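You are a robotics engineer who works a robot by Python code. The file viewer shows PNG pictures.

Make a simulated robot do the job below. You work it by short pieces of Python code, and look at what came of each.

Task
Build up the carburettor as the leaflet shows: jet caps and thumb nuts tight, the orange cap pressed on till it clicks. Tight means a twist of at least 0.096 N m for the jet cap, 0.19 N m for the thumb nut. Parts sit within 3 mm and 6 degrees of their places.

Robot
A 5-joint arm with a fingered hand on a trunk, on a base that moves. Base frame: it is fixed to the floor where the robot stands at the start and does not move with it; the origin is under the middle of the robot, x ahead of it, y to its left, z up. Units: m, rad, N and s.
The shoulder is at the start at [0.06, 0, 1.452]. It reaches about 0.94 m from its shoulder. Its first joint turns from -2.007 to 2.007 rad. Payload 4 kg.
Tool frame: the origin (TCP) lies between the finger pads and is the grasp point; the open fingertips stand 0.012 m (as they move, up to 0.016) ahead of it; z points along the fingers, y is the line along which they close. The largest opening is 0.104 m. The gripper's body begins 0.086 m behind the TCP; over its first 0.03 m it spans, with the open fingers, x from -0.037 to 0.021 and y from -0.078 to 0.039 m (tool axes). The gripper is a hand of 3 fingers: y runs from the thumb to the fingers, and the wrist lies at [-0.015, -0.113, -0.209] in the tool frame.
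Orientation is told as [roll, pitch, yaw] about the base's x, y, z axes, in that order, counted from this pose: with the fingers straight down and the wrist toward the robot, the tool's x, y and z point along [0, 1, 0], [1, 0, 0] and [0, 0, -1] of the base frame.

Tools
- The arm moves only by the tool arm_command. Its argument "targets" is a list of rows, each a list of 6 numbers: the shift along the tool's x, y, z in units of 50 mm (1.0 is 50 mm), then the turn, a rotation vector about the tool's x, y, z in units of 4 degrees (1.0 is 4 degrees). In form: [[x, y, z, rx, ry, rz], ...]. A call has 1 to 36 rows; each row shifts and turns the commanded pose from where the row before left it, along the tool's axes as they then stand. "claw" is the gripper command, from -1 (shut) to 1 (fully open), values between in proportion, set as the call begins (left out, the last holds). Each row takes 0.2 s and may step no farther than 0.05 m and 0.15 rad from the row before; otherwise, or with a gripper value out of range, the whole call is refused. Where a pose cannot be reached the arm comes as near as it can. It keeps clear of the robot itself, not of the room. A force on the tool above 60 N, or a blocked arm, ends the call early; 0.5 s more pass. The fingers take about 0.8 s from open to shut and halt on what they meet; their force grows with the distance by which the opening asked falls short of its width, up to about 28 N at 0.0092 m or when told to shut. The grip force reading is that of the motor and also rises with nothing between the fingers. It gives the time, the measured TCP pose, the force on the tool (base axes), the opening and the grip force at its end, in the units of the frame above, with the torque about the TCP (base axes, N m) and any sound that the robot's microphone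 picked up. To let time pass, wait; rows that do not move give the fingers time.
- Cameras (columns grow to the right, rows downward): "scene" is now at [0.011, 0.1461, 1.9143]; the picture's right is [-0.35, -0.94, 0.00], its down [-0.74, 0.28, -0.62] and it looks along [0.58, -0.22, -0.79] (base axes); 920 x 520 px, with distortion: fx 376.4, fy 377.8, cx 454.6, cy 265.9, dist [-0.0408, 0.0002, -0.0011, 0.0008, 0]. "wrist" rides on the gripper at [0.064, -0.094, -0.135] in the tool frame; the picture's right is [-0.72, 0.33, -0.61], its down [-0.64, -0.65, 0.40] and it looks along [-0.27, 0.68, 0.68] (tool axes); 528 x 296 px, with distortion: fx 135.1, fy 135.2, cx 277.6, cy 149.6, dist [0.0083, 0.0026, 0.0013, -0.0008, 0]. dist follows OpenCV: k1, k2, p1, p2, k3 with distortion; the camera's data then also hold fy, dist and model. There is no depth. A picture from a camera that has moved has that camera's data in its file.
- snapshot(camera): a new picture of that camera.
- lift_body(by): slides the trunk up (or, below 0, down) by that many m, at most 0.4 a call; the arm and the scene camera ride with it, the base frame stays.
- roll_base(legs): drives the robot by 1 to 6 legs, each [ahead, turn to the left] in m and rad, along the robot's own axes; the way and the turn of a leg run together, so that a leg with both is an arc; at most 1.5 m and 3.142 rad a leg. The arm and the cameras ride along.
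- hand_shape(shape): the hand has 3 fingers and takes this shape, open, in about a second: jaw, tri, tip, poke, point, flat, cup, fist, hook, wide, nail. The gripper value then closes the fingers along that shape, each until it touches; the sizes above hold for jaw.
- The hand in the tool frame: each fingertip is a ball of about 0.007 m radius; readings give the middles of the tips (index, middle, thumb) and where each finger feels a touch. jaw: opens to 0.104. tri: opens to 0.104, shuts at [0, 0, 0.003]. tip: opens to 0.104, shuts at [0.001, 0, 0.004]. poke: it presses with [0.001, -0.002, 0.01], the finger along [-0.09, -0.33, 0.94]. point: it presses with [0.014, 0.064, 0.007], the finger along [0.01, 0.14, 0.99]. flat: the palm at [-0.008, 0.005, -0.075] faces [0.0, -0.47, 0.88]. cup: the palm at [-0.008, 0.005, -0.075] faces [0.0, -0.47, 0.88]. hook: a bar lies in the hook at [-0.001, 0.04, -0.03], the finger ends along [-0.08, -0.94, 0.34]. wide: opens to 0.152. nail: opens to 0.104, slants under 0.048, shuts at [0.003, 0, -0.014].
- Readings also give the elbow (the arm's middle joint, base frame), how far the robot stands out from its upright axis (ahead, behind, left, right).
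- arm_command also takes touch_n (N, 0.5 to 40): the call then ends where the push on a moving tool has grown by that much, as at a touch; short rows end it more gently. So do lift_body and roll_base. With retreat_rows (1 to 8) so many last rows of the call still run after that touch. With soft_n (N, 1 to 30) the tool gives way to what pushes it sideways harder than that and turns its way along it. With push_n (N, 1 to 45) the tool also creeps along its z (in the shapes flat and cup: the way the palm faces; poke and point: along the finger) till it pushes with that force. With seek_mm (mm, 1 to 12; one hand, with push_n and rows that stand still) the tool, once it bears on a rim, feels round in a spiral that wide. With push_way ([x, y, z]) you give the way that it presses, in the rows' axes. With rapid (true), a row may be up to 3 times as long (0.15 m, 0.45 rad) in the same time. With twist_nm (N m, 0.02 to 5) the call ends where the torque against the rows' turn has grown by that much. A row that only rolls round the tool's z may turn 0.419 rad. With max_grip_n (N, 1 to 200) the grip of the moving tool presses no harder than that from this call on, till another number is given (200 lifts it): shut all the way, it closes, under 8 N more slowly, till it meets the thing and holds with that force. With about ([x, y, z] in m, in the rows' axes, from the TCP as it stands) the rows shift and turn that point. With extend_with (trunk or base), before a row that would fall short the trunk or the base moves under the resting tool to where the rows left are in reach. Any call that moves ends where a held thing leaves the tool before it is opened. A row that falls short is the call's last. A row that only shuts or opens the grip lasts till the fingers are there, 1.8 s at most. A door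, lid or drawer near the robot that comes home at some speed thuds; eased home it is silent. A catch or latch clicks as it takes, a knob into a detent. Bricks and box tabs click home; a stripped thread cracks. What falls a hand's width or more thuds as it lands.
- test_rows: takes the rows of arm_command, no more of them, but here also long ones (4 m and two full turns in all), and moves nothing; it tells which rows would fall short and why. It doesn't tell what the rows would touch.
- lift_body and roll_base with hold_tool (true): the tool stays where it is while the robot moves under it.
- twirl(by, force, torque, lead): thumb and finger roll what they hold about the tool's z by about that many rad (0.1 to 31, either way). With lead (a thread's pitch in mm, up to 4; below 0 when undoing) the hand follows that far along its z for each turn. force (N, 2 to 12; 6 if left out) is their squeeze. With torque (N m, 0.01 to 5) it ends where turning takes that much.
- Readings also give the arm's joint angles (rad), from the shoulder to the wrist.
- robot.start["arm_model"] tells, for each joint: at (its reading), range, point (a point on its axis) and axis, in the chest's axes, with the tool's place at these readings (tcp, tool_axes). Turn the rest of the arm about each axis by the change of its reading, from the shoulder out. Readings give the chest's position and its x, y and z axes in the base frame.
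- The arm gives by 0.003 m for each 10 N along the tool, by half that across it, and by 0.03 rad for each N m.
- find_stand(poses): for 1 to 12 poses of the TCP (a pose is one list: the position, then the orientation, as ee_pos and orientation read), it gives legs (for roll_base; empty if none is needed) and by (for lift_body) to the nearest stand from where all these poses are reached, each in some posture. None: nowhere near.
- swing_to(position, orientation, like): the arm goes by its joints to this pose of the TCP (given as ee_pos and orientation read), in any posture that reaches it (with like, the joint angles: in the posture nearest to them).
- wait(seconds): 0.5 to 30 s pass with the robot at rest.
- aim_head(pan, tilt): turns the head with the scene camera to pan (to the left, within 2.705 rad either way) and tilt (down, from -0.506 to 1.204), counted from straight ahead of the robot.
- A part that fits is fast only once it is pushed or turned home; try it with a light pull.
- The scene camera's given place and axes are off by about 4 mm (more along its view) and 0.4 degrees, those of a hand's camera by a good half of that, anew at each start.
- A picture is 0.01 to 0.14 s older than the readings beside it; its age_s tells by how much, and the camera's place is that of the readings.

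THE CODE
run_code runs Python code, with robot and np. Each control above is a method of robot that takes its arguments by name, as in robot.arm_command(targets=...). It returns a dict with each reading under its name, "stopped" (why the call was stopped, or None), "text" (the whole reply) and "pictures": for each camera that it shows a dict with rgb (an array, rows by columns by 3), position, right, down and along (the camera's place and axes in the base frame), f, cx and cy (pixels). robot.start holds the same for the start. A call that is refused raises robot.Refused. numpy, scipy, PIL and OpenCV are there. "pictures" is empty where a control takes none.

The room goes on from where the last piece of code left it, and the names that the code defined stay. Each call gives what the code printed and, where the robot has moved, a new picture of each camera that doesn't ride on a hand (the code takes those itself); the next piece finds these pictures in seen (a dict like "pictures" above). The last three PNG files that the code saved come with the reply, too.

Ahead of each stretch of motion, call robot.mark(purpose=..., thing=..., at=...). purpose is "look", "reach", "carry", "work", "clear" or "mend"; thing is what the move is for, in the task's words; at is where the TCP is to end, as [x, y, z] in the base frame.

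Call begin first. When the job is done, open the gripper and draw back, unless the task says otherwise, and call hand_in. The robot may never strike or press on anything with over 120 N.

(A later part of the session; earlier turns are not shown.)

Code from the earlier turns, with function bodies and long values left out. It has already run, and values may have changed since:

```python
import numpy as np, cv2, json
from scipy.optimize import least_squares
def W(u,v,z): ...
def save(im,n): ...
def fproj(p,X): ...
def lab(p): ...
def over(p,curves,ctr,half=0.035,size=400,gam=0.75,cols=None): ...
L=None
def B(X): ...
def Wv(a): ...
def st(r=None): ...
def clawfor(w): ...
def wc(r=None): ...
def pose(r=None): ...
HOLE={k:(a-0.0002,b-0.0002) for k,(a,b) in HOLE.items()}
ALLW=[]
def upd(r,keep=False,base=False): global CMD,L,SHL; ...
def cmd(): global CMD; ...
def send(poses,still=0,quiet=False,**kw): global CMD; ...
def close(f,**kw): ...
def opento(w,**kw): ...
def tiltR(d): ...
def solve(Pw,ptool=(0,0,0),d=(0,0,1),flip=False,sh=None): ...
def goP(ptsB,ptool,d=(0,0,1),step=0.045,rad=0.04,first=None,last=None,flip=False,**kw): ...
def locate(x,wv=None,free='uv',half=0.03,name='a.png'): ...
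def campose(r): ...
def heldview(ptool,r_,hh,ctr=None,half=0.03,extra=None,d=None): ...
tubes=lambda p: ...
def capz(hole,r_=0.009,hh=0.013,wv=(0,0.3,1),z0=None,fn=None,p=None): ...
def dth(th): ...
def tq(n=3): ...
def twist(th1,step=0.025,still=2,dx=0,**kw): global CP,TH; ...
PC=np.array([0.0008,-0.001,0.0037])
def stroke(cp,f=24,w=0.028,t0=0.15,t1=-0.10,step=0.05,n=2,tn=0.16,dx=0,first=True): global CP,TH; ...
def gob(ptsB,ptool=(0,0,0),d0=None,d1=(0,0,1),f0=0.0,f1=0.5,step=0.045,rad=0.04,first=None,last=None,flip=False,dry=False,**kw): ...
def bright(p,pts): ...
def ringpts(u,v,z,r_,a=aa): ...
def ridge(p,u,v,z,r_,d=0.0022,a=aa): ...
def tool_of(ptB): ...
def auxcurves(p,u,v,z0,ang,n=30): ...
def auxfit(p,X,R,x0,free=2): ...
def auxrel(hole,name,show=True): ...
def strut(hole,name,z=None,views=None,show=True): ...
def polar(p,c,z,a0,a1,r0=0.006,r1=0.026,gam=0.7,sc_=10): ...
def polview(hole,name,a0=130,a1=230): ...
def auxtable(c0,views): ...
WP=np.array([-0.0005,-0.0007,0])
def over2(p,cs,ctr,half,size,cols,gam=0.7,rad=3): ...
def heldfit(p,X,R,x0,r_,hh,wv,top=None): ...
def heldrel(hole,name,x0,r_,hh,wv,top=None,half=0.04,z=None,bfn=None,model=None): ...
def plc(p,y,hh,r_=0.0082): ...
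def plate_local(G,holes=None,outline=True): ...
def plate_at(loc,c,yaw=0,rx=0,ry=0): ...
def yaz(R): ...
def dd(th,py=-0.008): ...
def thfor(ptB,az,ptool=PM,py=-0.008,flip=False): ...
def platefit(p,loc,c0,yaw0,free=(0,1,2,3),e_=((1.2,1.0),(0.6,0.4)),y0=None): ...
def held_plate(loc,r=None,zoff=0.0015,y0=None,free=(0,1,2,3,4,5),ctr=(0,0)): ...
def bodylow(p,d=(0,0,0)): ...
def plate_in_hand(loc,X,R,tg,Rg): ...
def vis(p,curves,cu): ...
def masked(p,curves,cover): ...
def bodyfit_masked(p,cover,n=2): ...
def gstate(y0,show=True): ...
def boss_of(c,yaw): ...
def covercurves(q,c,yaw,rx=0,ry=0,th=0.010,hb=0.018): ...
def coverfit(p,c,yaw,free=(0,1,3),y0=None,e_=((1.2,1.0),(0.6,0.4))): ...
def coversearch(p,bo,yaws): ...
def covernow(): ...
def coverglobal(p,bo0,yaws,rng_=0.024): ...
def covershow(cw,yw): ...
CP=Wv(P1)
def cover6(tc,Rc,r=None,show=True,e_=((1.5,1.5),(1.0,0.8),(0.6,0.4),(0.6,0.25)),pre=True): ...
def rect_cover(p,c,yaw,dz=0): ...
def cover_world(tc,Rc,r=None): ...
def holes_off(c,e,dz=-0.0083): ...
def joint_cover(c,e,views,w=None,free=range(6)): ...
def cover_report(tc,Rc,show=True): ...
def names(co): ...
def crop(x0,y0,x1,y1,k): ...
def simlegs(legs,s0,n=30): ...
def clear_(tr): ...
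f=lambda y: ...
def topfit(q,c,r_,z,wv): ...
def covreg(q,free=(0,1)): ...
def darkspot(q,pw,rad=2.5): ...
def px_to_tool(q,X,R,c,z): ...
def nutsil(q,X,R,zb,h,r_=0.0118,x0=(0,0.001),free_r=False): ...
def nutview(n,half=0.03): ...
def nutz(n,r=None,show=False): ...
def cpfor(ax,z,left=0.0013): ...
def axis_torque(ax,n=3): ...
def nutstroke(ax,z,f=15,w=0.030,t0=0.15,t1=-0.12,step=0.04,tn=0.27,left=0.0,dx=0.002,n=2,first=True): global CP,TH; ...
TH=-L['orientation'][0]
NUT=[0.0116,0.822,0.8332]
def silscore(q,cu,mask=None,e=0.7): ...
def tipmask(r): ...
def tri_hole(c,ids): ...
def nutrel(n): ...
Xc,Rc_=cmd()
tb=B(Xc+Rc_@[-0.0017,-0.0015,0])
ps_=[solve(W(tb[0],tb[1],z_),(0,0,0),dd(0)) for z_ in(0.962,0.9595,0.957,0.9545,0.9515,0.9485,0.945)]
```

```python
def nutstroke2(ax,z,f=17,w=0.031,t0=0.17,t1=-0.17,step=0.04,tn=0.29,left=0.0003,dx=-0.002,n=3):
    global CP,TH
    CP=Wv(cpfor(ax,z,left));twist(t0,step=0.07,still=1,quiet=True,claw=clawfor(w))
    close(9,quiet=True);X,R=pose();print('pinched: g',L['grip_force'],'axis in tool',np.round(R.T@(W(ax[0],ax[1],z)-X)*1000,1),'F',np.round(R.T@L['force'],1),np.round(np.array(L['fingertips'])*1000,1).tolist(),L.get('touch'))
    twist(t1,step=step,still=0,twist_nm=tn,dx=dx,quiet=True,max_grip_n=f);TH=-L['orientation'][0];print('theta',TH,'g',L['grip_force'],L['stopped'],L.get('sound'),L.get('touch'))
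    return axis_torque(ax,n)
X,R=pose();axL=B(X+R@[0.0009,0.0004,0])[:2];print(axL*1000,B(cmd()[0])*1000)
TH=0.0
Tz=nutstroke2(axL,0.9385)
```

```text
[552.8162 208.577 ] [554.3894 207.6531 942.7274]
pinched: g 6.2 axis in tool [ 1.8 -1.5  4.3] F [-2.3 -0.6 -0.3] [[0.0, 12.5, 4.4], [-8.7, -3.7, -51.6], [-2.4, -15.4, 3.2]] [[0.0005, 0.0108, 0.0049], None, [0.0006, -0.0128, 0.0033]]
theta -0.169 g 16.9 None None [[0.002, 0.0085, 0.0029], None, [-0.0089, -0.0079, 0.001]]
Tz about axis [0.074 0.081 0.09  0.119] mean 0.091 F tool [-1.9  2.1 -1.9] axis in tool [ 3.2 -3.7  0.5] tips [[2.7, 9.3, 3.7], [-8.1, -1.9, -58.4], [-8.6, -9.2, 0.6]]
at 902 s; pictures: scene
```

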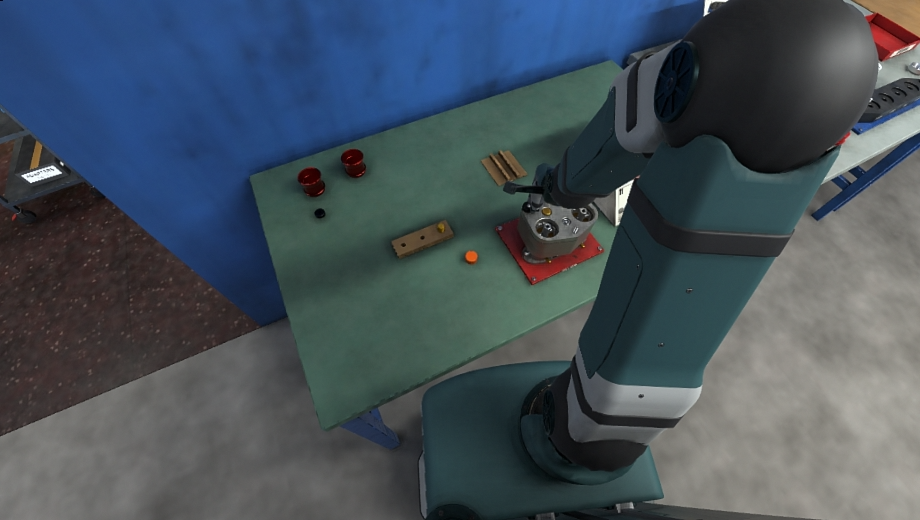

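```python
def studblob(n,r=None,z=0.9435):
    r=r or L;p=wc(r);X,R=campose(r);d=covreg(p);c=fproj(p,Wv(np.r_[HOLE[n],z]+d*1e-3));g=lab(p)[...,0]
    for i in range(6):
        yy,xx=np.mgrid[int(c[1])-6:int(c[1])+8,int(c[0])-6:int(c[0])+8];v=g[yy,xx];m=np.hypot(xx-c[0],yy-c[1])<3.6
        lo=np.percentile(v,15);w=np.clip((v-lo)/(0.45*(v[m].max()-lo))-0.3,0,1)*m;c=np.array([(xx*w).sum(),(yy*w).sum()])/w.sum()
    y=least_squares(lambda y:fproj(p,W(y[0],y[1],z))-c,np.array(HOLE[n]),x_scale=0.001).x
    return R.T@(W(y[0],y[1],0.9385)-X),y
for n,t0_,t1_ in(('studR',750,815),('studL',880,905)):
    for r in ALLW:
        if t0_<r['time']<t1_:
            t,y=studblob(n,r);tc_=r.get('touch');tp=np.array(r['fingertips'])
            print(r['time'],'th',round(-r['orientation'][0],2),'axis seen in tool',np.round(t[:2]*1000,1),'bench',np.round(y*1000,1),'tips',np.round(tp[[0,2],:2]*1000,1).tolist(),'touchmid',None if not tc_ or tc_[0] is None or tc_[2] is None else np.round((np.array(tc_[0])+tc_[2])[:2]*500,1))
z=nutz('studL',show=True)
```

```text
752.6 th -0.0 axis seen in tool [-0.3  1. ] bench [670.3 207.5] tips [[7.3, 22.3], [-8.0, -18.9]] touchmid None
775.2 th -0.0 axis seen in tool [-0.2 -0.1] bench [669.2 207.2] tips [[-0.5, 13.3], [0.3, -13.6]] touchmid [0.2 1. ]
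776.6 th -0.0 axis seen in tool [0.1 0.1] bench [668.8 207.3] tips [[0.6, 23.2], [0.1, -23.2]] touchmid None
777.5 th 0.15 axis seen in tool [-1.3 -1.4] bench [670. 208.] tips [[0.6, 23.2], [0.1, -23.2]] touchmid None
779.0 th 0.15 axis seen in tool [-1.1 -0.8] bench [670.1 208. ] tips [[0.0, 12.1], [1.9, -14.8]] touchmid [ 0.7 -0.8]
781.1 th -0.12 axis seen in tool [-7.6  1.5] bench [670.9 208.8] tips [[2.8, 7.1], [-3.1, -13.1]] touchmid [-1.  -1.3]
785.5 th -0.12 axis seen in tool [-8.8  1.5] bench [668.5 207.9] tips [[-0.4, 23.0], [-0.6, -22.9]] touchmid None
786.7 th 0.15 axis seen in tool [-0.5 -1.1] bench [669.1 208.1] tips [[-0.2, 22.3], [-0.6, -22.9]] touchmid None
788.0 th 0.15 axis seen in tool [-0.3 -1.2] bench [668.8 208.1] tips [[-0.5, 14.9], [0.8, -18.4]] touchmid [ 0.3 -0.7]
789.8 th -0.12 axis seen in tool [-3.4 -1. ] bench [668.  208.9] tips [[-0.5, 14.9], [-4.7, -16.3]] touchmid [-2.  -0.7]
791.8 th -0.15 axis seen in tool [-0.5 -1.2] bench [668.8 208.5] tips [[1.2, 14.1], [0.5, -17.0]] touchmid [ 0.7 -0.9]
794.0 th -0.2 axis seen in tool [-0.2 -1.8] bench [668.2 207.3] tips [[0.2, 15.2], [0.4, -18.0]] touchmid [ 0.3 -1. ]
796.6 th -0.26 axis seen in tool [ 0.  -2.3] bench [668.5 206.3] tips [[0.9, 15.1], [-0.5, -16.4]] touchmid [ 0.5 -0.7]
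799.9 th -0.26 axis seen in tool [ 0.8 -0.8] bench [669.4 207.6] tips [[-0.6, 22.7], [-0.8, -22.5]] touchmid None
801.6 th 0.17 axis seen in tool [-0.8 -2.2] bench [667.9 208.7] tips [[-0.5, 21.3], [-0.8, -22.5]] touchmid None
802.9 th 0.17 axis seen in tool [-0.3 -1.2] bench [668.1 209.5] tips [[0.7, 10.5], [0.7, -14.6]] touchmid [ 0.8 -0.8]
805.8 th -0.15 axis seen in tool [ 0.8 -3.1] bench [668.2 207.6] tips [[0.6, 10.7], [-1.0, -15.3]] touchmid [ 0.6 -1.6]
808.6 th -0.25 axis seen in tool [-0.1 -2.4] bench [670.  206.7] tips [[2.0, 10.2], [-0.5, -14.9]] touchmid [ 0.6 -1.7]
812.8 th -0.24 axis seen in tool [ 2.5 -4.6] bench [669.2 208.3] tips [[-0.5, 23.9], [0.1, -25.7]] touchmid None
886.2 th -0.0 axis seen in tool [1.4 0.1] bench [552.1 208.2] tips [[8.8, 19.1], [-9.4, -18.8]] touchmid None
895.5 th -0.0 axis seen in tool [ 1.3 -0.4] bench [552.  208.1] tips [[-0.6, 22.0], [-0.6, -19.9]] touchmid None
896.5 th 0.17 axis seen in tool [ 0.8 -2.6] bench [552.4 207.9] tips [[0.7, 22.9], [0.4, -23.4]] touchmid None
897.9 th 0.17 axis seen in tool [ 1.2 -0.9] bench [553.9 208. ] tips [[0.0, 12.5], [-2.4, -15.4]] touchmid [ 0.5 -1. ]
900.1 th -0.17 axis seen in tool [ 1.3 -3.5] bench [554.4 208.2] tips [[2.7, 9.3], [-8.6, -9.2]] touchmid [-3.4  0.3]
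nut top 942.0 TCP z 942.8 axis in tool [ 0.9 -4.2  1. ]
at 902 s; pictures: a.png
```

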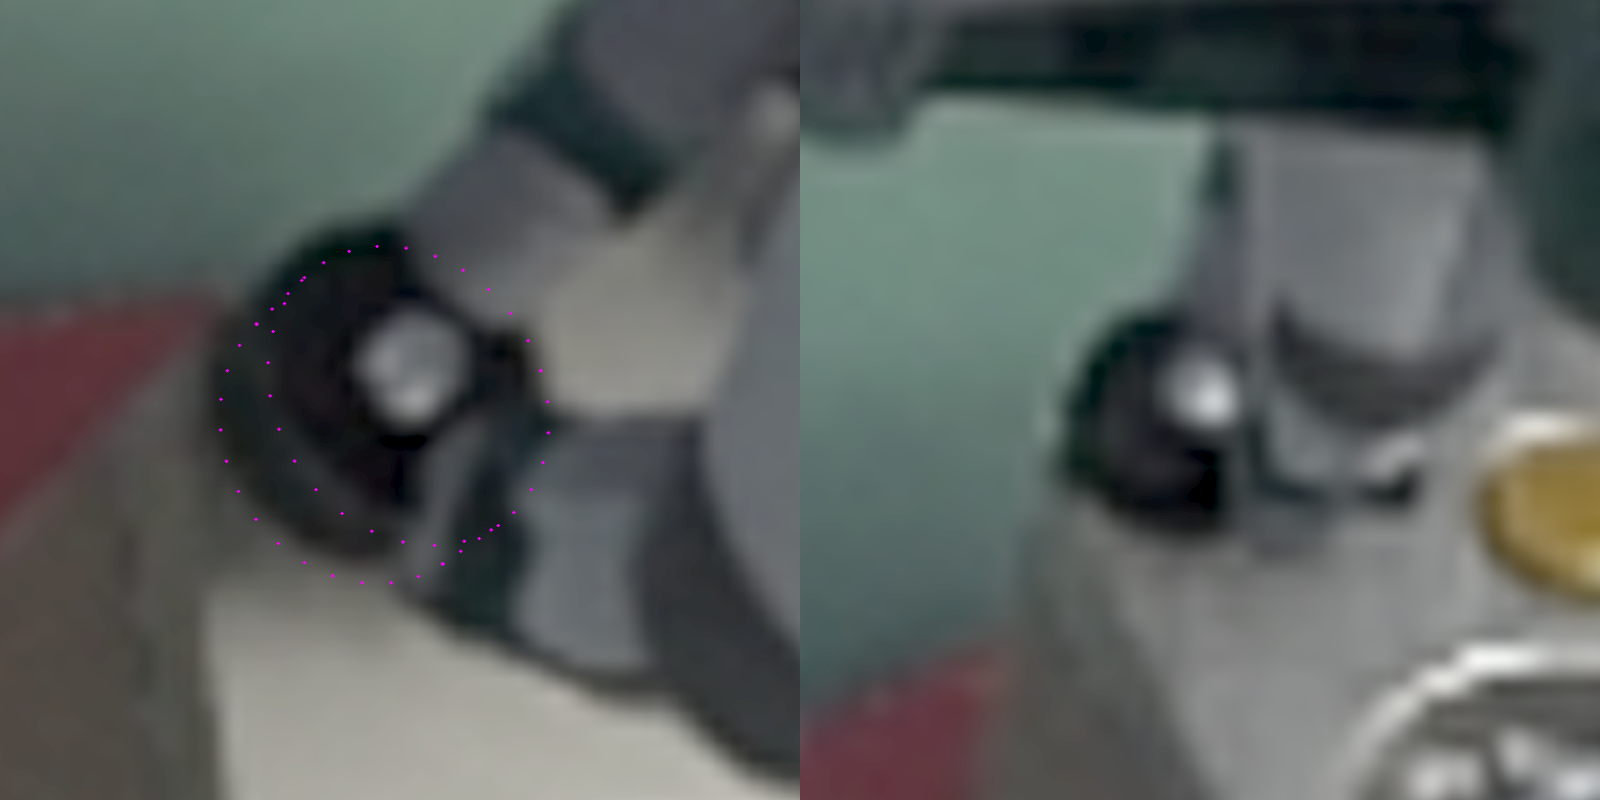

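```python
def recentre(n,th,z=0.9385,w=0.031,goal=(-0.0006,-0.0013),tol=0.0008,tries=2):
    "open, wind to tilt th with the nut's axis (as seen) at goal in the tool"
    global CP,TH
    for i in range(tries):
        t,_=studblob(n);e=t[:2]-goal
        if i>0:
            print('  axis seen',np.round(t[:2]*1000,1))
            if abs(e[0])<tol and abs(e[1])<0.002: break
        Xc,Rc_=cmd();a=B(Xc+Rc_@t);a[2]=z;pt=np.r_[goal,0.0037]
        k=max(1,int(np.ceil(abs(th-TH)/0.07)))
        send([solve(Wv(a),pt,dth(TH+(th-TH)*f)) for f in np.linspace(0,1,k+1)[1:]],still=1,quiet=True,claw=clawfor(w));TH=th
    Xc,Rc_=cmd();CP=Xc+Rc_@PC;t,_=studblob(n);print('  axis seen',np.round(t[:2]*1000,1))
    X,R=pose();return B(X+R@(t+[0.0008,0.0005,0]))[:2]
def pinch_turn(n,t1,f=19,step=0.035,tn=0.30,dx=0.0,k=3):
    global TH
    close(f,quiet=True);t,_=studblob(n);print('pinched: g',L['grip_force'],'axis seen',np.round(t[:2]*1000,1),'F',np.round(pose()[1].T@L['force'],1),np.round(np.array(L['fingertips'])[[0,2]]*1000,1).tolist())
    twist(t1,step=step,still=0,twist_nm=tn,dx=dx,quiet=True);TH=-L['orientation'][0];t,_=studblob(n)
    print('theta',TH,'g',L['grip_force'],L['stopped'],L.get('sound'),'axis seen',np.round(t[:2]*1000,1),np.round(np.array(L['fingertips'])[[0,2]]*1000,1).tolist())
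    X,R=pose();return axis_torque(B(X+R@(t+[0.0008,0.0005,0]))[:2],k)
robot.mark(purpose='work',thing='thumb nut',at=[float(a) for a in W(*HOLE['studL'],0.942)])
opento(0.031,quiet=True)
axL=recentre('studL',-0.12)
Tz=pinch_turn('studL',-0.27,f=19,step=0.03,dx=0.0)
```

```text
axis seen [-0.6 -1.2]
  axis seen [-0.6 -1.2]
pinched: g 19.0 axis seen [-0.8 -1.2] F [-0.1 -0.2 -1.2] [[1.0, 16.0, 3.6], [-0.4, -15.8, 2.6]]
theta -0.271 g 19.0 None None axis seen [-1.5 -0.9] [[2.8, 11.8, 2.7], [-3.0, -13.1, 1.9]]
Tz about axis [0.02  0.041 0.01  0.041] mean 0.028 F tool [1.6 0.5 0.5] axis in tool [-0.  -0.4 -0. ] tips [[2.8, 11.8, 2.7], [-8.5, -1.1, -59.6], [-3.5, -12.2, 2.1]]
at 908 s; pictures: scene
```

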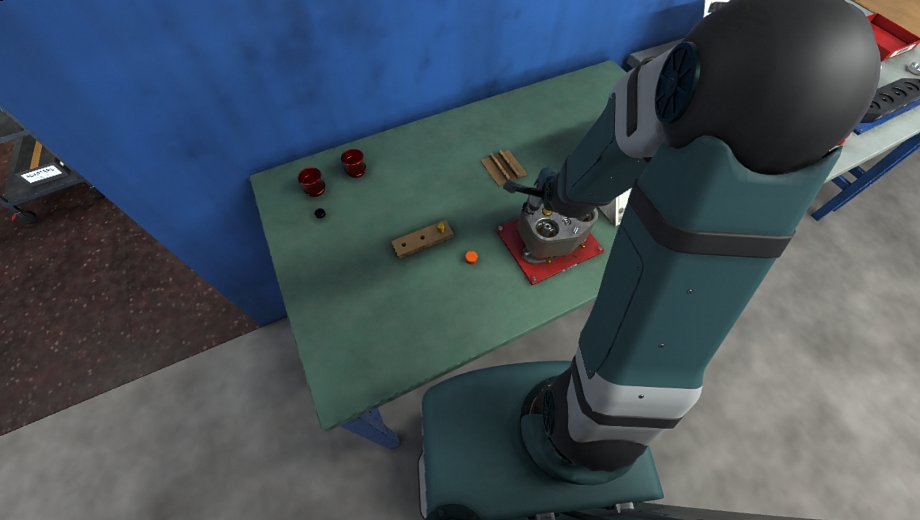

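```python
twist(TH-0.08,step=0.027,still=0,twist_nm=0.27,dx=0,quiet=True);TH=-L['orientation'][0];t,_=studblob('studL')
print('theta',TH,'g',L['grip_force'],L['stopped'],L.get('sound'),'axis seen',np.round(t[:2]*1000,1),np.round(np.array(L['fingertips'])[[0,2]]*1000,1).tolist(),L['touch'])
X,R=pose();Tz=axis_torque(B(X+R@(t+[0.0008,0.0005,0]))[:2],2)
```

```text
Traceback (most recent call last):
  File "code252", line 2, in <module>
    print('theta',TH,'g',L['grip_force'],L['stopped'],L.get('sound'),'axis seen',np.round(t[:2]*1000,1),np.round(np.array(L['fingertips'])[[0,2]]*1000,1).tolist(),L['touch'])
                                                                                                                                                                   ~^^^^^^^^^
KeyError: 'touch'
at 909 s; pictures: scene
```

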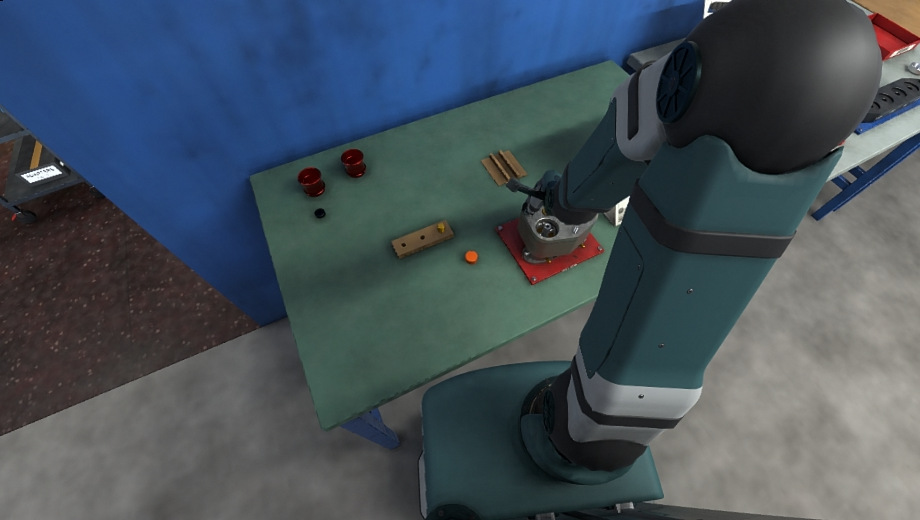

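```python
print(L['text']);X,R=pose();print(np.round(R.T@L['force'],1),B(X)*1000,t*1000)
ims=[]
for r in (ALLW[-3],ALLW[-2],ALLW[-1]):
    p=wc(r);ims.append(over(p,[],W(*HOLE['studL'],0.94),0.032,600,gam=0.5))
save(np.hstack(ims),'a.png')
```

```text
time: 908.7
ee_pos: [0.7248, -0.2764, 0.9424]
orientation: [0.353, 0.004, -0.673]
force: [-6.2, -0.6, 11.4]
wrist_torque: [-0.06, -0.16, 0.02]
gripper_width: 0.0169
grip_force: 19.3
shape: tip
fingertips: [[0.005, 0.0122, 0.003], [-0.0085, -0.0011, -0.0596], [-0.0043, -0.0107, 0.0009]]
joint angles: [0.162, 0.26, 0.0, 2.466, 0.0, -0.305, 0.55]
elbow: [0.41, -0.2298, 1.4432]
joints allow a turn about the tool's z of: [0.0, 0.0]
trunk travel left (down, up): [-0.637, 0.353]
robot x, y, heading: [0.2336, -0.1974, -0.077]
stands out: [0.536, 0.286, 0.326, 0.326]
chest position: [0.2321, -0.1972, 1.1239]
chest axes: [[0.997, -0.0775, -0.0001], [0.0775, 0.997, -0.0001], [0.0001, 0.0, 1.0]]
head pan, tilt: [-0.098, 1.052]
[ -0.1  -4.5 -12.2] [551.9076 207.766  942.7792] [-1.8498  1.3046  4.2782]
at 909 s; pictures: a.png
```

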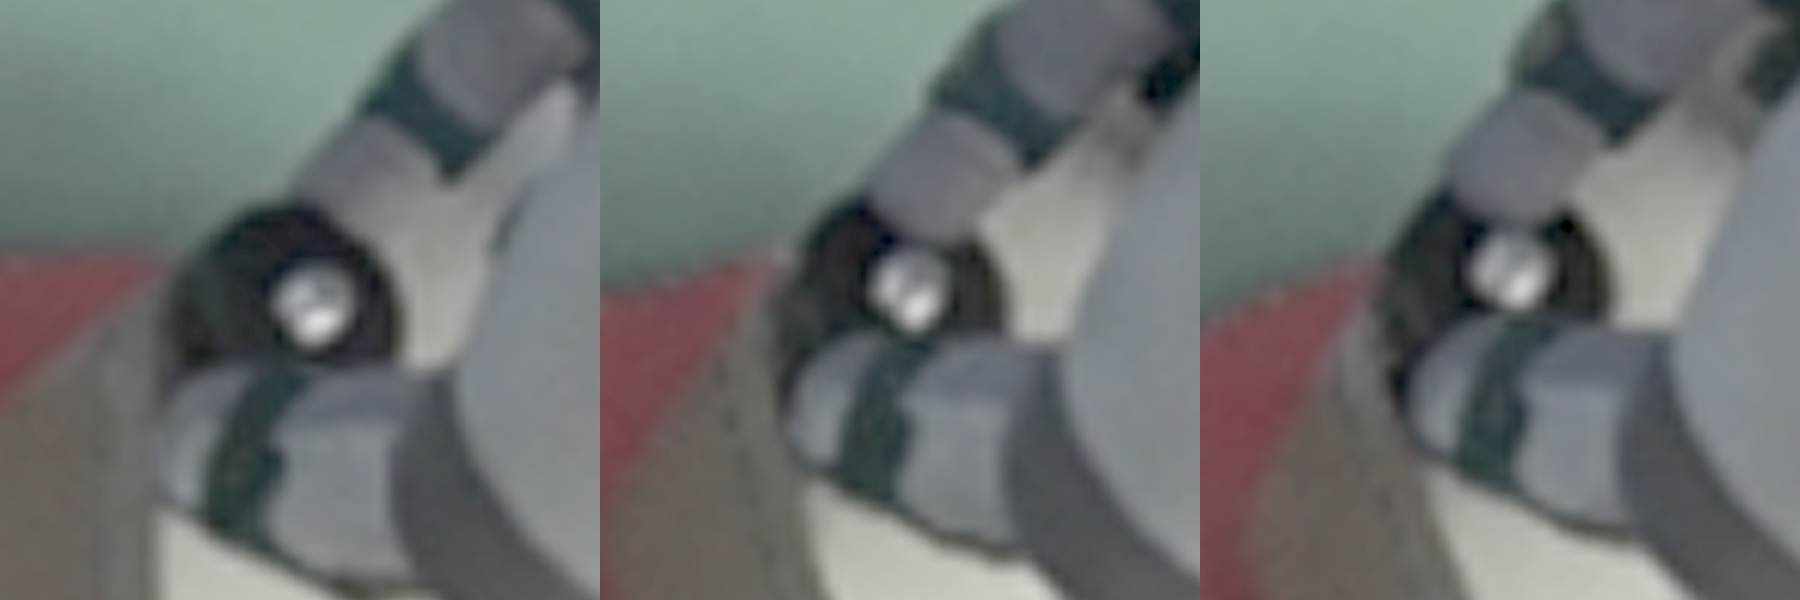

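```python
robot.mark(purpose='work',thing='thumb nut',at=[float(a) for a in W(*HOLE['studL'],0.942)])
opento(0.031,quiet=True,max_grip_n=200)
axL=recentre('studL',0.0,z=0.9388,goal=(-0.0003,-0.0005),tol=0.001)
upd(robot.twirl(by=2.5,force=12));st();print(L['fingertips'],L.get('fingers rolled'))
z=nutz('studL',show=True)
```

```text
axis seen [ 0.3 -1.3]
  axis seen [ 0.3 -1.3]
t=919.1 tcp=[553.1 209.1 943. ] ori=[0.003, 0.001, -0.208] F=[0.  0.1 0.8] T=[0.0, -0.03, 0.0] w=0.0261 g=0.0 stop=it turns too hard, or the strokes slip, at about 0.23 N m {'fingers rolled': 1.012, 'strokes': 2}
[[-0.0002, 0.0205, 0.0047], [-0.0084, -0.0032, -0.0512], [0.0011, -0.0212, 0.0035]] 1.012
nut top 942.0 TCP z 941.5 axis in tool [-0.4 -1.1 -0.5]
at 919 s; pictures: scene, a.png
```

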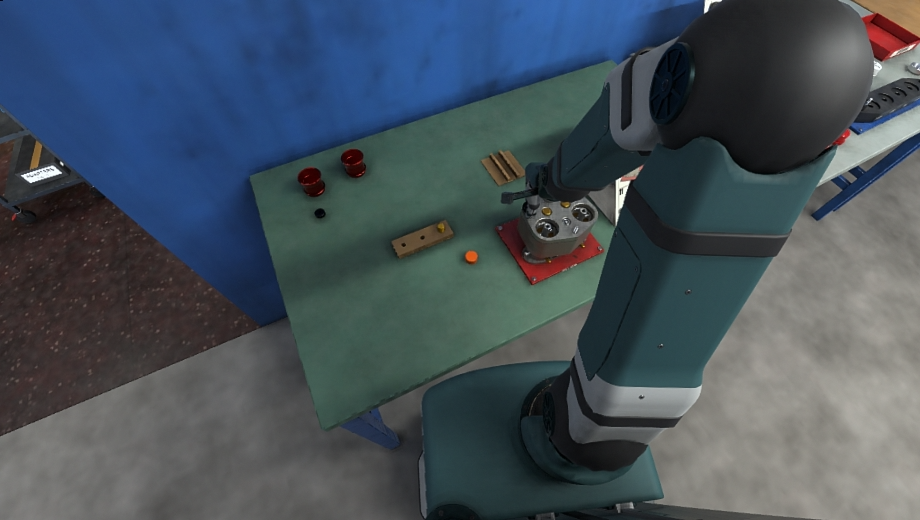

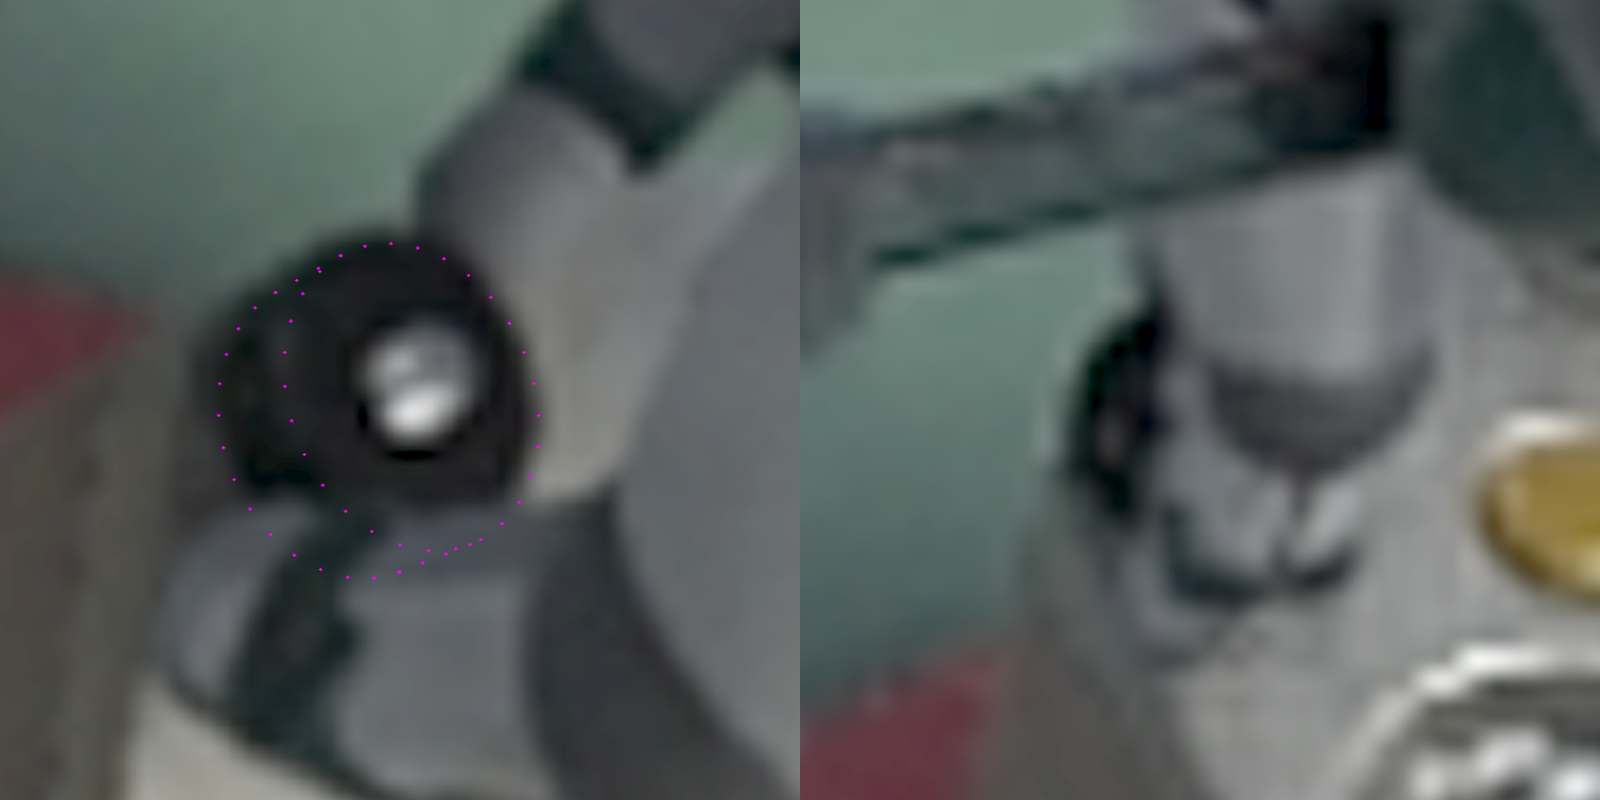

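```python
upd(robot.twirl(by=1.5,force=12));st();print(L['fingertips'],L.get('fingers rolled'))
```

```text
t=926.5 tcp=[552.7 209.4 943.2] ori=[0.003, 0.001, -0.208] F=[ 0.6 -0.1 -0.4] T=[0.0, 0.0, 0.05] w=0.0272 g=0.0 stop=it turns too hard, or the strokes slip, at about 0.26 N m {'fingers rolled': 1.082, 'strokes': 2}
[[0.0011, 0.0205, 0.004], [-0.0079, -0.0027, -0.0519], [0.0004, -0.0221, 0.0029]] 1.082
at 926 s; pictures: scene
```

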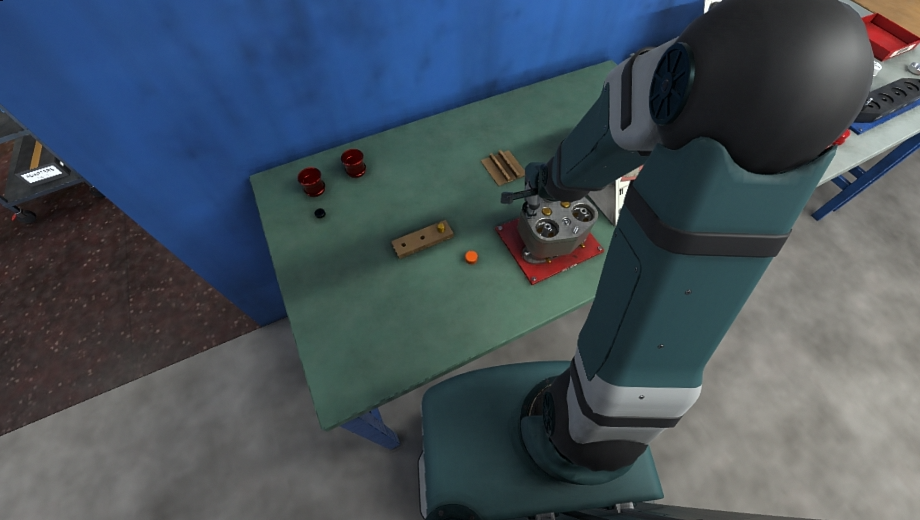

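```python
robot.mark(purpose='reach',thing='thumb nut',at=[float(a) for a in W(0.1413,0.4842,0.835)])
c_=B(cmd()[0])
gob([[c_[0],c_[1],0.98],[0.43,0.30,0.975],[0.1425,0.4835,0.895],[0.1425,0.4840,0.851]],(0,0,0),d1=dd(0),step=0.045,rad=0.04,first=0.01,last=0.01,still=1,claw=clawfor(0.034),max_grip_n=8)
on=locate([0.1425,0.4845]+NUT,wv=[-1,0,0])
```

```text
t=930.6 tcp=[142.5 484.  850.6] ori=[0.0, -0.011, 0.572] F=[ 0.7 -0.  -0.3] T=[-0.03, -0.02, 0.0] w=0.0316 g=0.0 stop=None 
   rows 16 pose [142.  484.1 851. ] cmd [142.5 484.  851. ] meanF  tips [[-0.0003, 0.0235, 0.0041], [-0.0084, -0.0031, -0.0464], [-0.0006, -0.025, 0.0029]]
fit [141.5 485.5  11.6 822.  833.2] in tool [-0.3  1.1 23.9] by commanded pose [142.4 485.3 827.1]
at 931 s; pictures: scene, a.png
```

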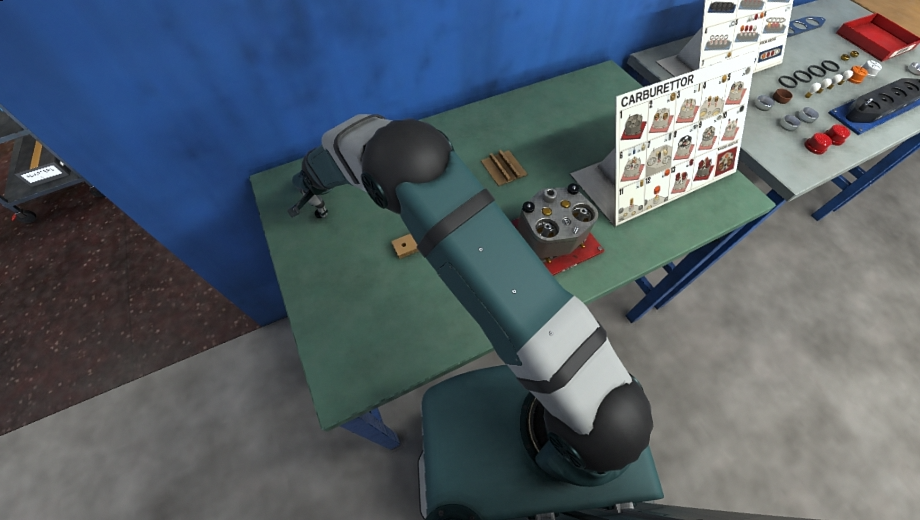

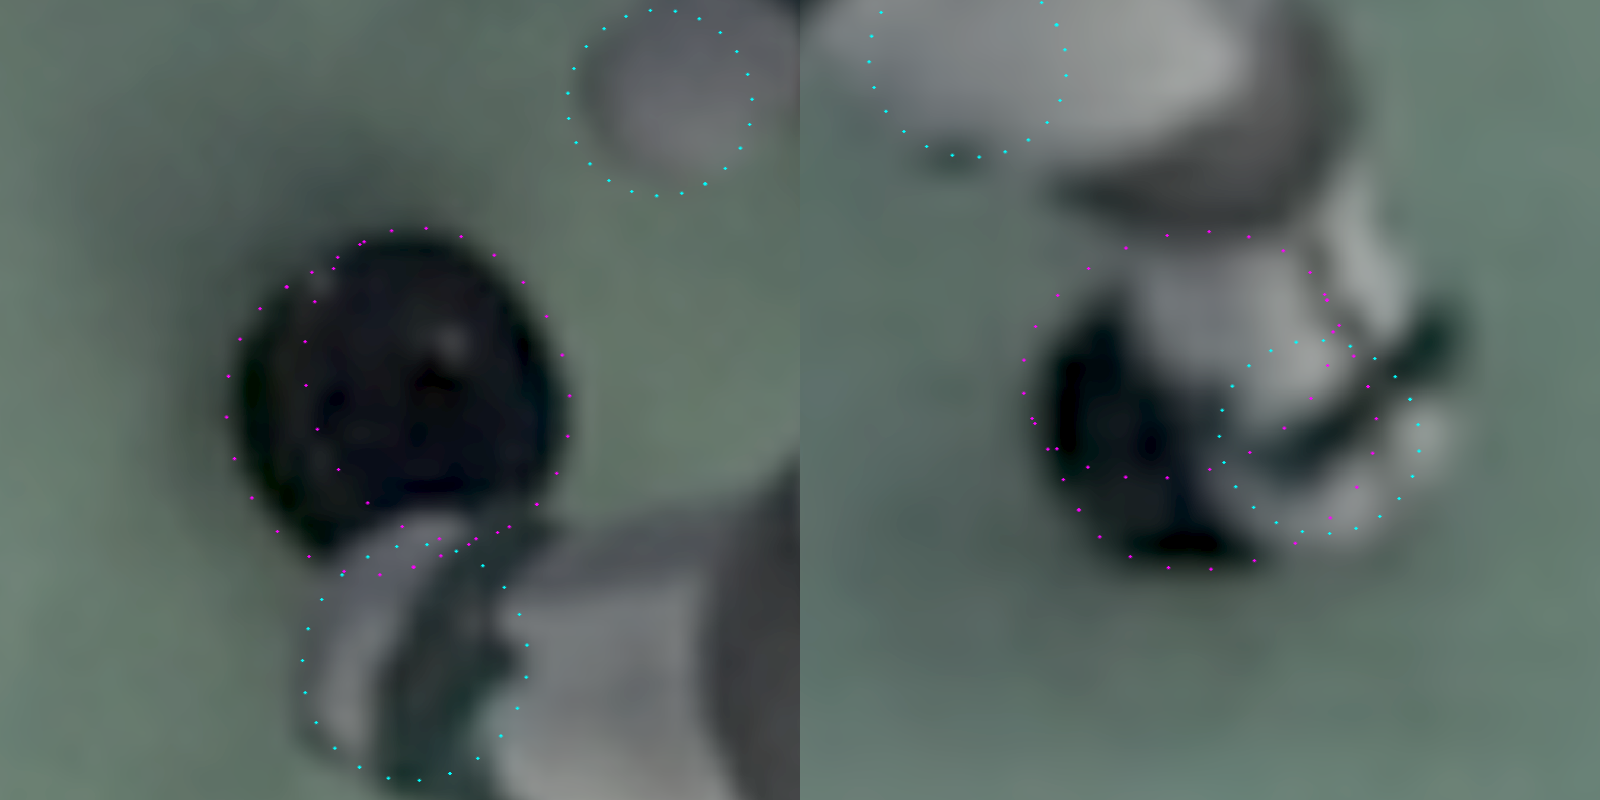

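```python
goP([[on[0],on[1],0.8342]],WP,dd(0),step=0.008,last=0.003,touch_n=2.0)
close(8)
print(L.get('touch'))
assert 0.008<L['gripper_width']<0.025 and L['grip_force']>4
sF=np.array(HOLE['studF'])+[0.0003,-0.0002]
NP=np.array([0.0004,0.0,0])
robot.mark(purpose='carry',thing='thumb nut',at=[float(a) for a in W(sF[0],sF[1],0.948)])
c_=B(cmd()[0])
goP([[c_[0]+0.003,c_[1]-0.003,0.88],[0.45,0.255,0.985],[sF[0]-0.006,sF[1]+0.006,0.985],[sF[0],sF[1],0.9645]],NP,dd(0),step=0.045,rad=0.04,first=0.008,last=0.008,still=1)
print(L.get('touch'))
t,xy,h,mid=nutrel('studF')
```

```text
t=932.1 tcp=[141.8 485.7 834.9] ori=[0.0, -0.011, 0.572] F=[ 1.  -0.1  0. ] T=[0.02, 0.01, 0.01] w=0.0316 g=0.0 stop=None 
   rows 4 pose [142.  485.8 834.2] cmd [141.7 485.8 834.2] meanF  tips [[-0.0003, 0.0235, 0.0041], [-0.0084, -0.0031, -0.0464], [-0.0006, -0.025, 0.0029]]
t=933.4 tcp=[141.9 485.8 834.8] ori=[0.0, -0.011, 0.572] F=[0.1 0.7 0.4] T=[-0.03, -0.02, 0.01] w=0.0179 g=8.1 stop=None {'touch': [[0.0012, 0.0121, 0.0041], None, [-0.0009, -0.0122, 0.003]]}
   rows 1 pose [142.1 485.9 834. ] cmd [141.7 485.8 834.2] meanF [0.  0.1 0.1] tips [[-0.0001, 0.016, 0.0043], [-0.009, -0.0028, -0.0514], [0.0, -0.0168, 0.0032]]
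[[0.0012, 0.0121, 0.0041], None, [-0.0009, -0.0122, 0.003]]
t=937.4 tcp=[610.  116.3 966.3] ori=[-0.001, -0.004, -0.441] F=[-0.1 -0.3 -0.4] T=[0.0, 0.0, -0.01] w=0.0179 g=7.4 stop=None {'touch': [[0.0013, 0.0122, 0.0036], None, [-0.0009, -0.0123, 0.0022]]}
   rows 18 pose [610.3 116.  965.6] cmd [611.2 116.  964.5] meanF  tips [[-0.0001, 0.016, 0.0043], [-0.0093, -0.0018, -0.0592], [0.0, -0.0168, 0.0032]]
[[0.0013, 0.0122, 0.0036], None, [-0.0009, -0.0123, 0.0022]]
stud in tool [-1.2 -0.7 20.4] reg [ 0.4 -2.   0. ] | nut: sil [-0.   0.7] hole [-0.2  0.5] touch mid [ 0.2 -0.   2.9] tips mid [-0.  -0.4  3.8]
at 937 s; pictures: scene, a.png
```

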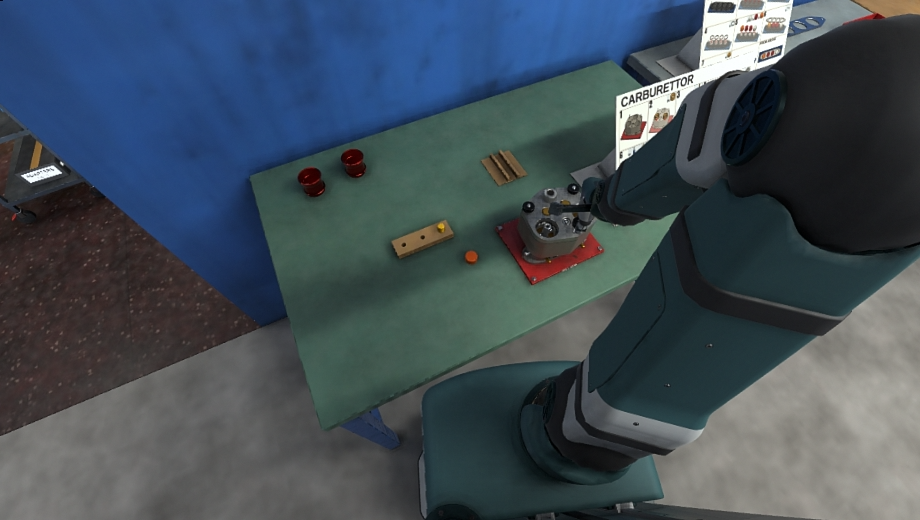

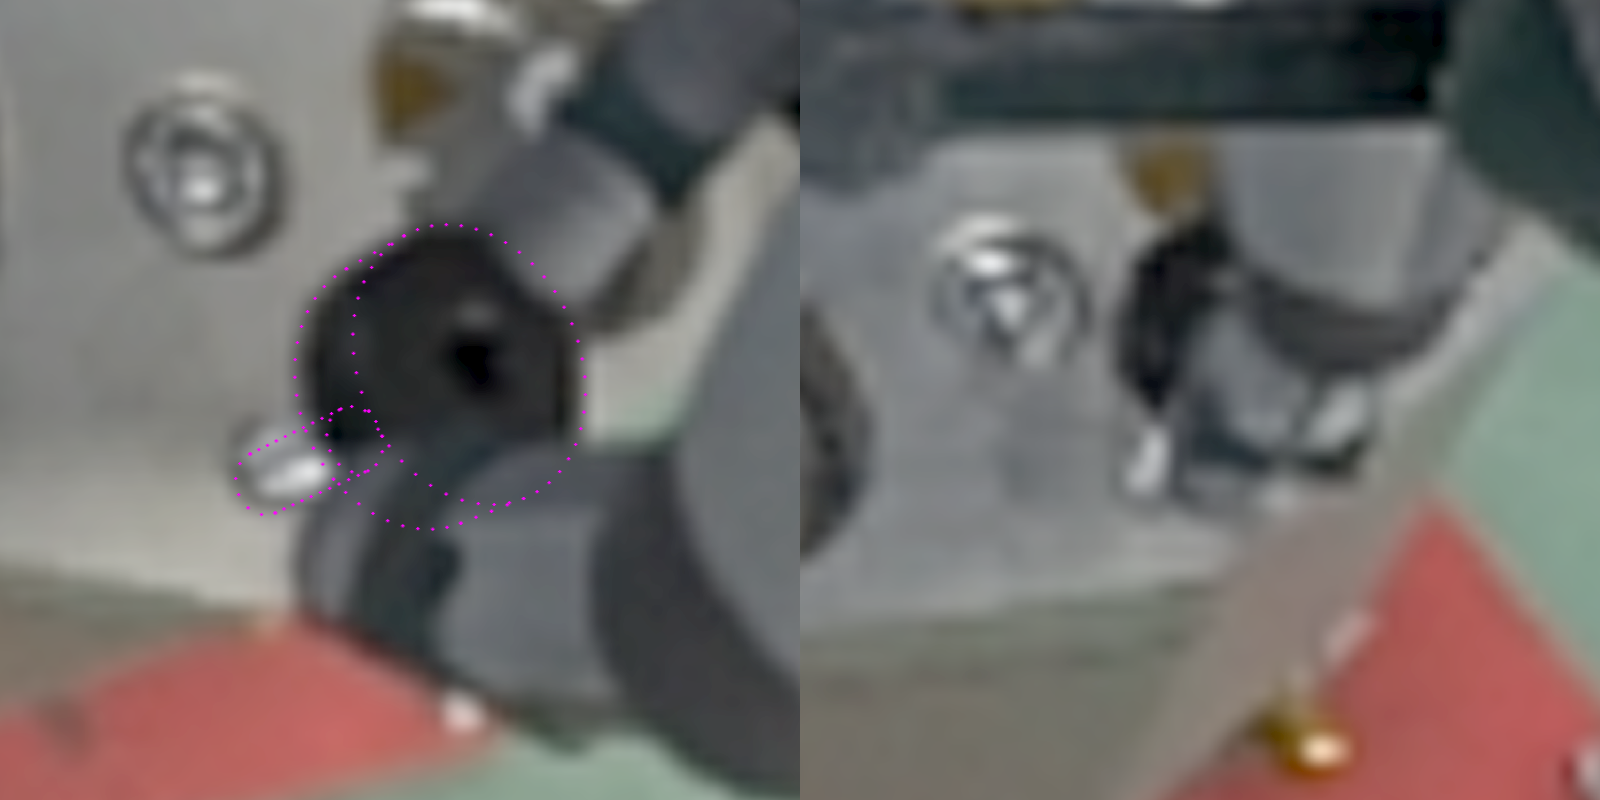

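```python
Xc,Rc_=cmd();tb=B(Xc+Rc_@[-0.0006,-0.0008,0])
ps_=[solve(W(tb[0],tb[1],z_),(0,0,0),dd(0)) for z_ in(0.962,0.9595,0.957,0.9545,0.9515,0.9485,0.945)]
send(ps_,touch_n=2.5)
print(L.get('touch'))
z=nutz('studF',show=True);print(studblob('studF',z=0.9446))
```

```text
t=939.5 tcp=[610.  114.9 947.9] ori=[0.002, -0.005, -0.448] F=[-0.6  1.4 -0.7] T=[0.01, 0.01, 0.01] w=0.018 g=8.2 stop=stopped in row 7: the force on the tool changed by as much as was asked; the commanded pose now lies on the row's line, as far along as the tool got {'touch': [[0.001, 0.0119, 0.0036], None, [-0.0001, -0.0108, 0.0029]]}
   rows 7 pose [610.9 115.4 947.7] cmd None meanF  tips [[-0.0001, 0.016, 0.0043], [-0.0093, -0.0018, -0.0592], [0.0, -0.0168, 0.0032]]
[[0.001, 0.0119, 0.0036], None, [-0.0001, -0.0108, 0.0029]]
nut top 946.6 TCP z 947.4 axis in tool [-0.1 -0.3  0.8]
(array([-0.0002,  0.0018,  0.009 ]), array([0.6131, 0.1171]))
at 940 s; pictures: scene, a.png
```

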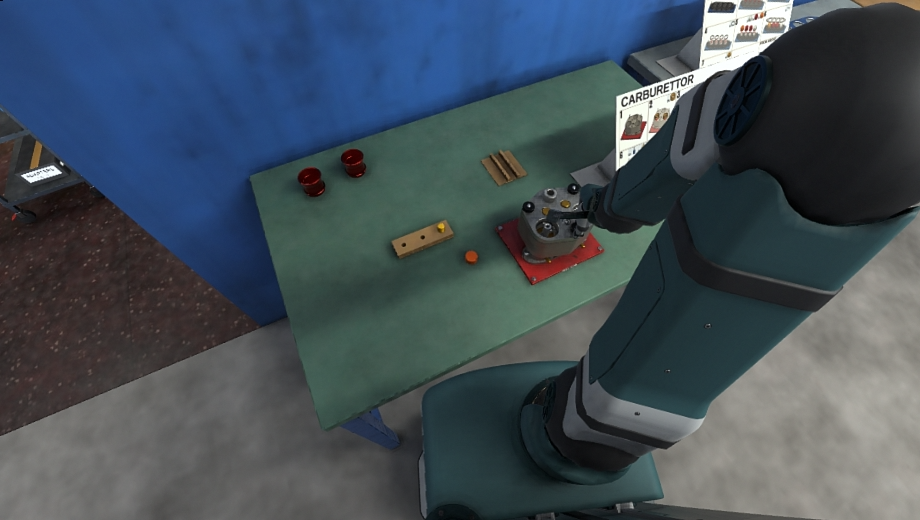

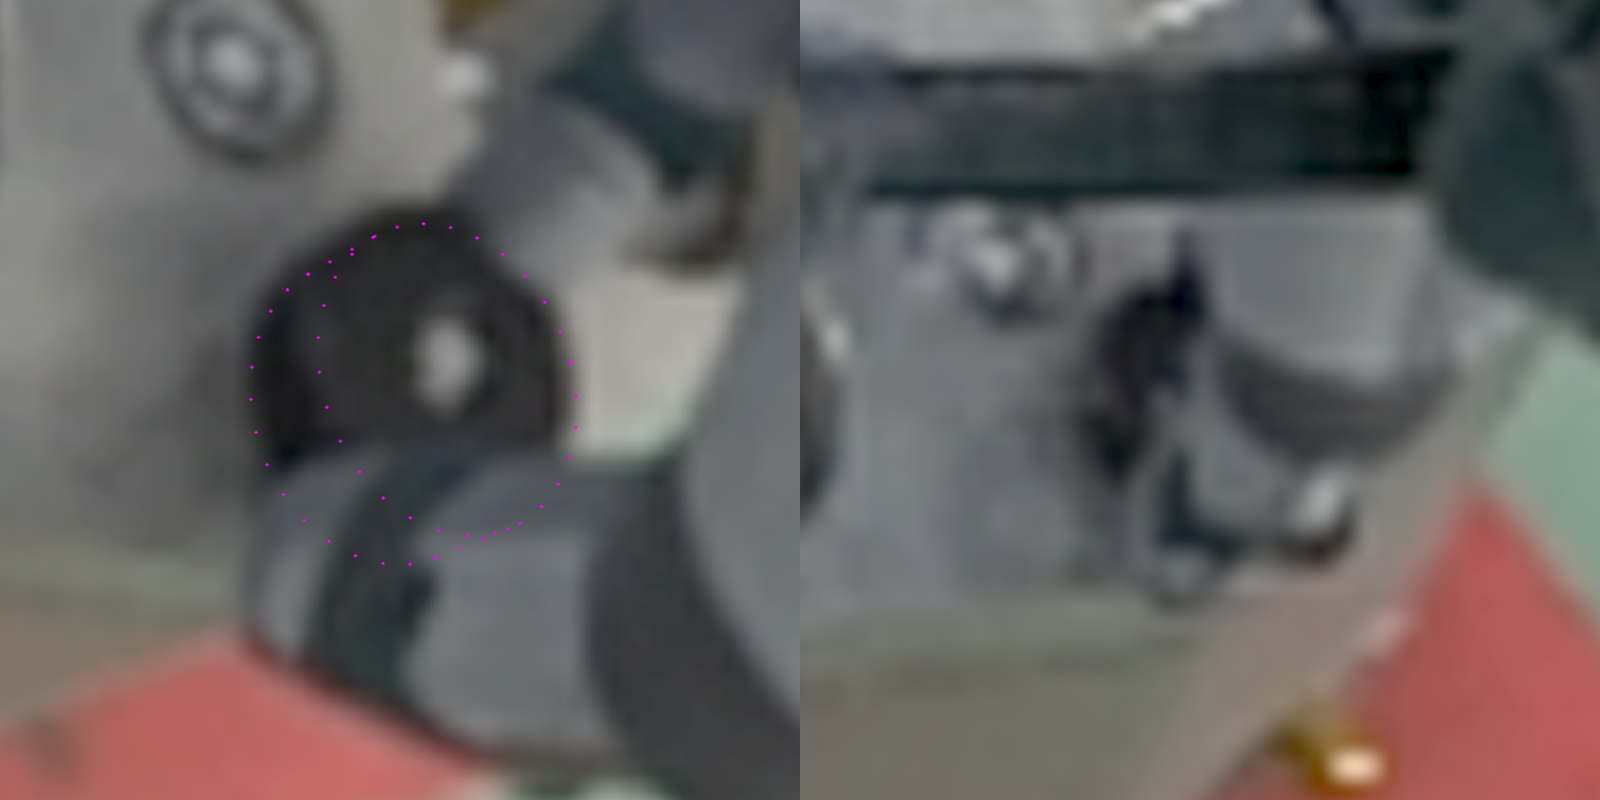

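```python
robot.mark(purpose='work',thing='thumb nut',at=[float(a) for a in W(*HOLE['studF'],0.942)])
upd(robot.twirl(by=19,force=9,lead=1.65));st();print(L['fingertips'],L.get('fingers rolled'))
z=nutz('studF',show=True);print(studblob('studF')[0]*1000)
if L['stopped'] is None and abs(z-0.9425)<0.002:
    upd(robot.twirl(by=6,force=12));st();print(L['fingertips'],L.get('fingers rolled'))
    z=nutz('studF',show=True);print(studblob('studF')[0]*1000)
```

```text
t=994.9 tcp=[612.7 114.  943.5] ori=[0.0, -0.008, -0.446] F=[-0.2  0.6 -0.9] T=[0.01, 0.01, -0.02] w=0.0247 g=0.0 stop=None {'fingers rolled': 19.059, 'strokes': 28}
[[0.0081, 0.0194, 0.0043], [-0.0089, -0.0039, -0.0512], [-0.0082, -0.0191, 0.0032]] 19.059
nut top 942.7 TCP z 943.3 axis in tool [0.7 0.4 0.6]
[1.3727 0.6145 4.8169]
t=1003.9 tcp=[612.6 114.3 943.6] ori=[0.0, -0.008, -0.446] F=[-0.2 -1.4 -0.2] T=[-0.03, 0.0, 0.02] w=0.0275 g=0.0 stop=it turns too hard, or the strokes slip, at about 0.19 N m {'fingers rolled': 1.658, 'strokes': 3}
[[-0.0006, 0.0208, 0.0039], [-0.0074, -0.0029, -0.051], [-0.0002, -0.0217, 0.0028]] 1.658
nut top 942.3 TCP z 943.3 axis in tool [0.2 0.1 1. ]
[0.9983 0.6014 4.8264]
at 1004 s; pictures: scene, a.png
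```

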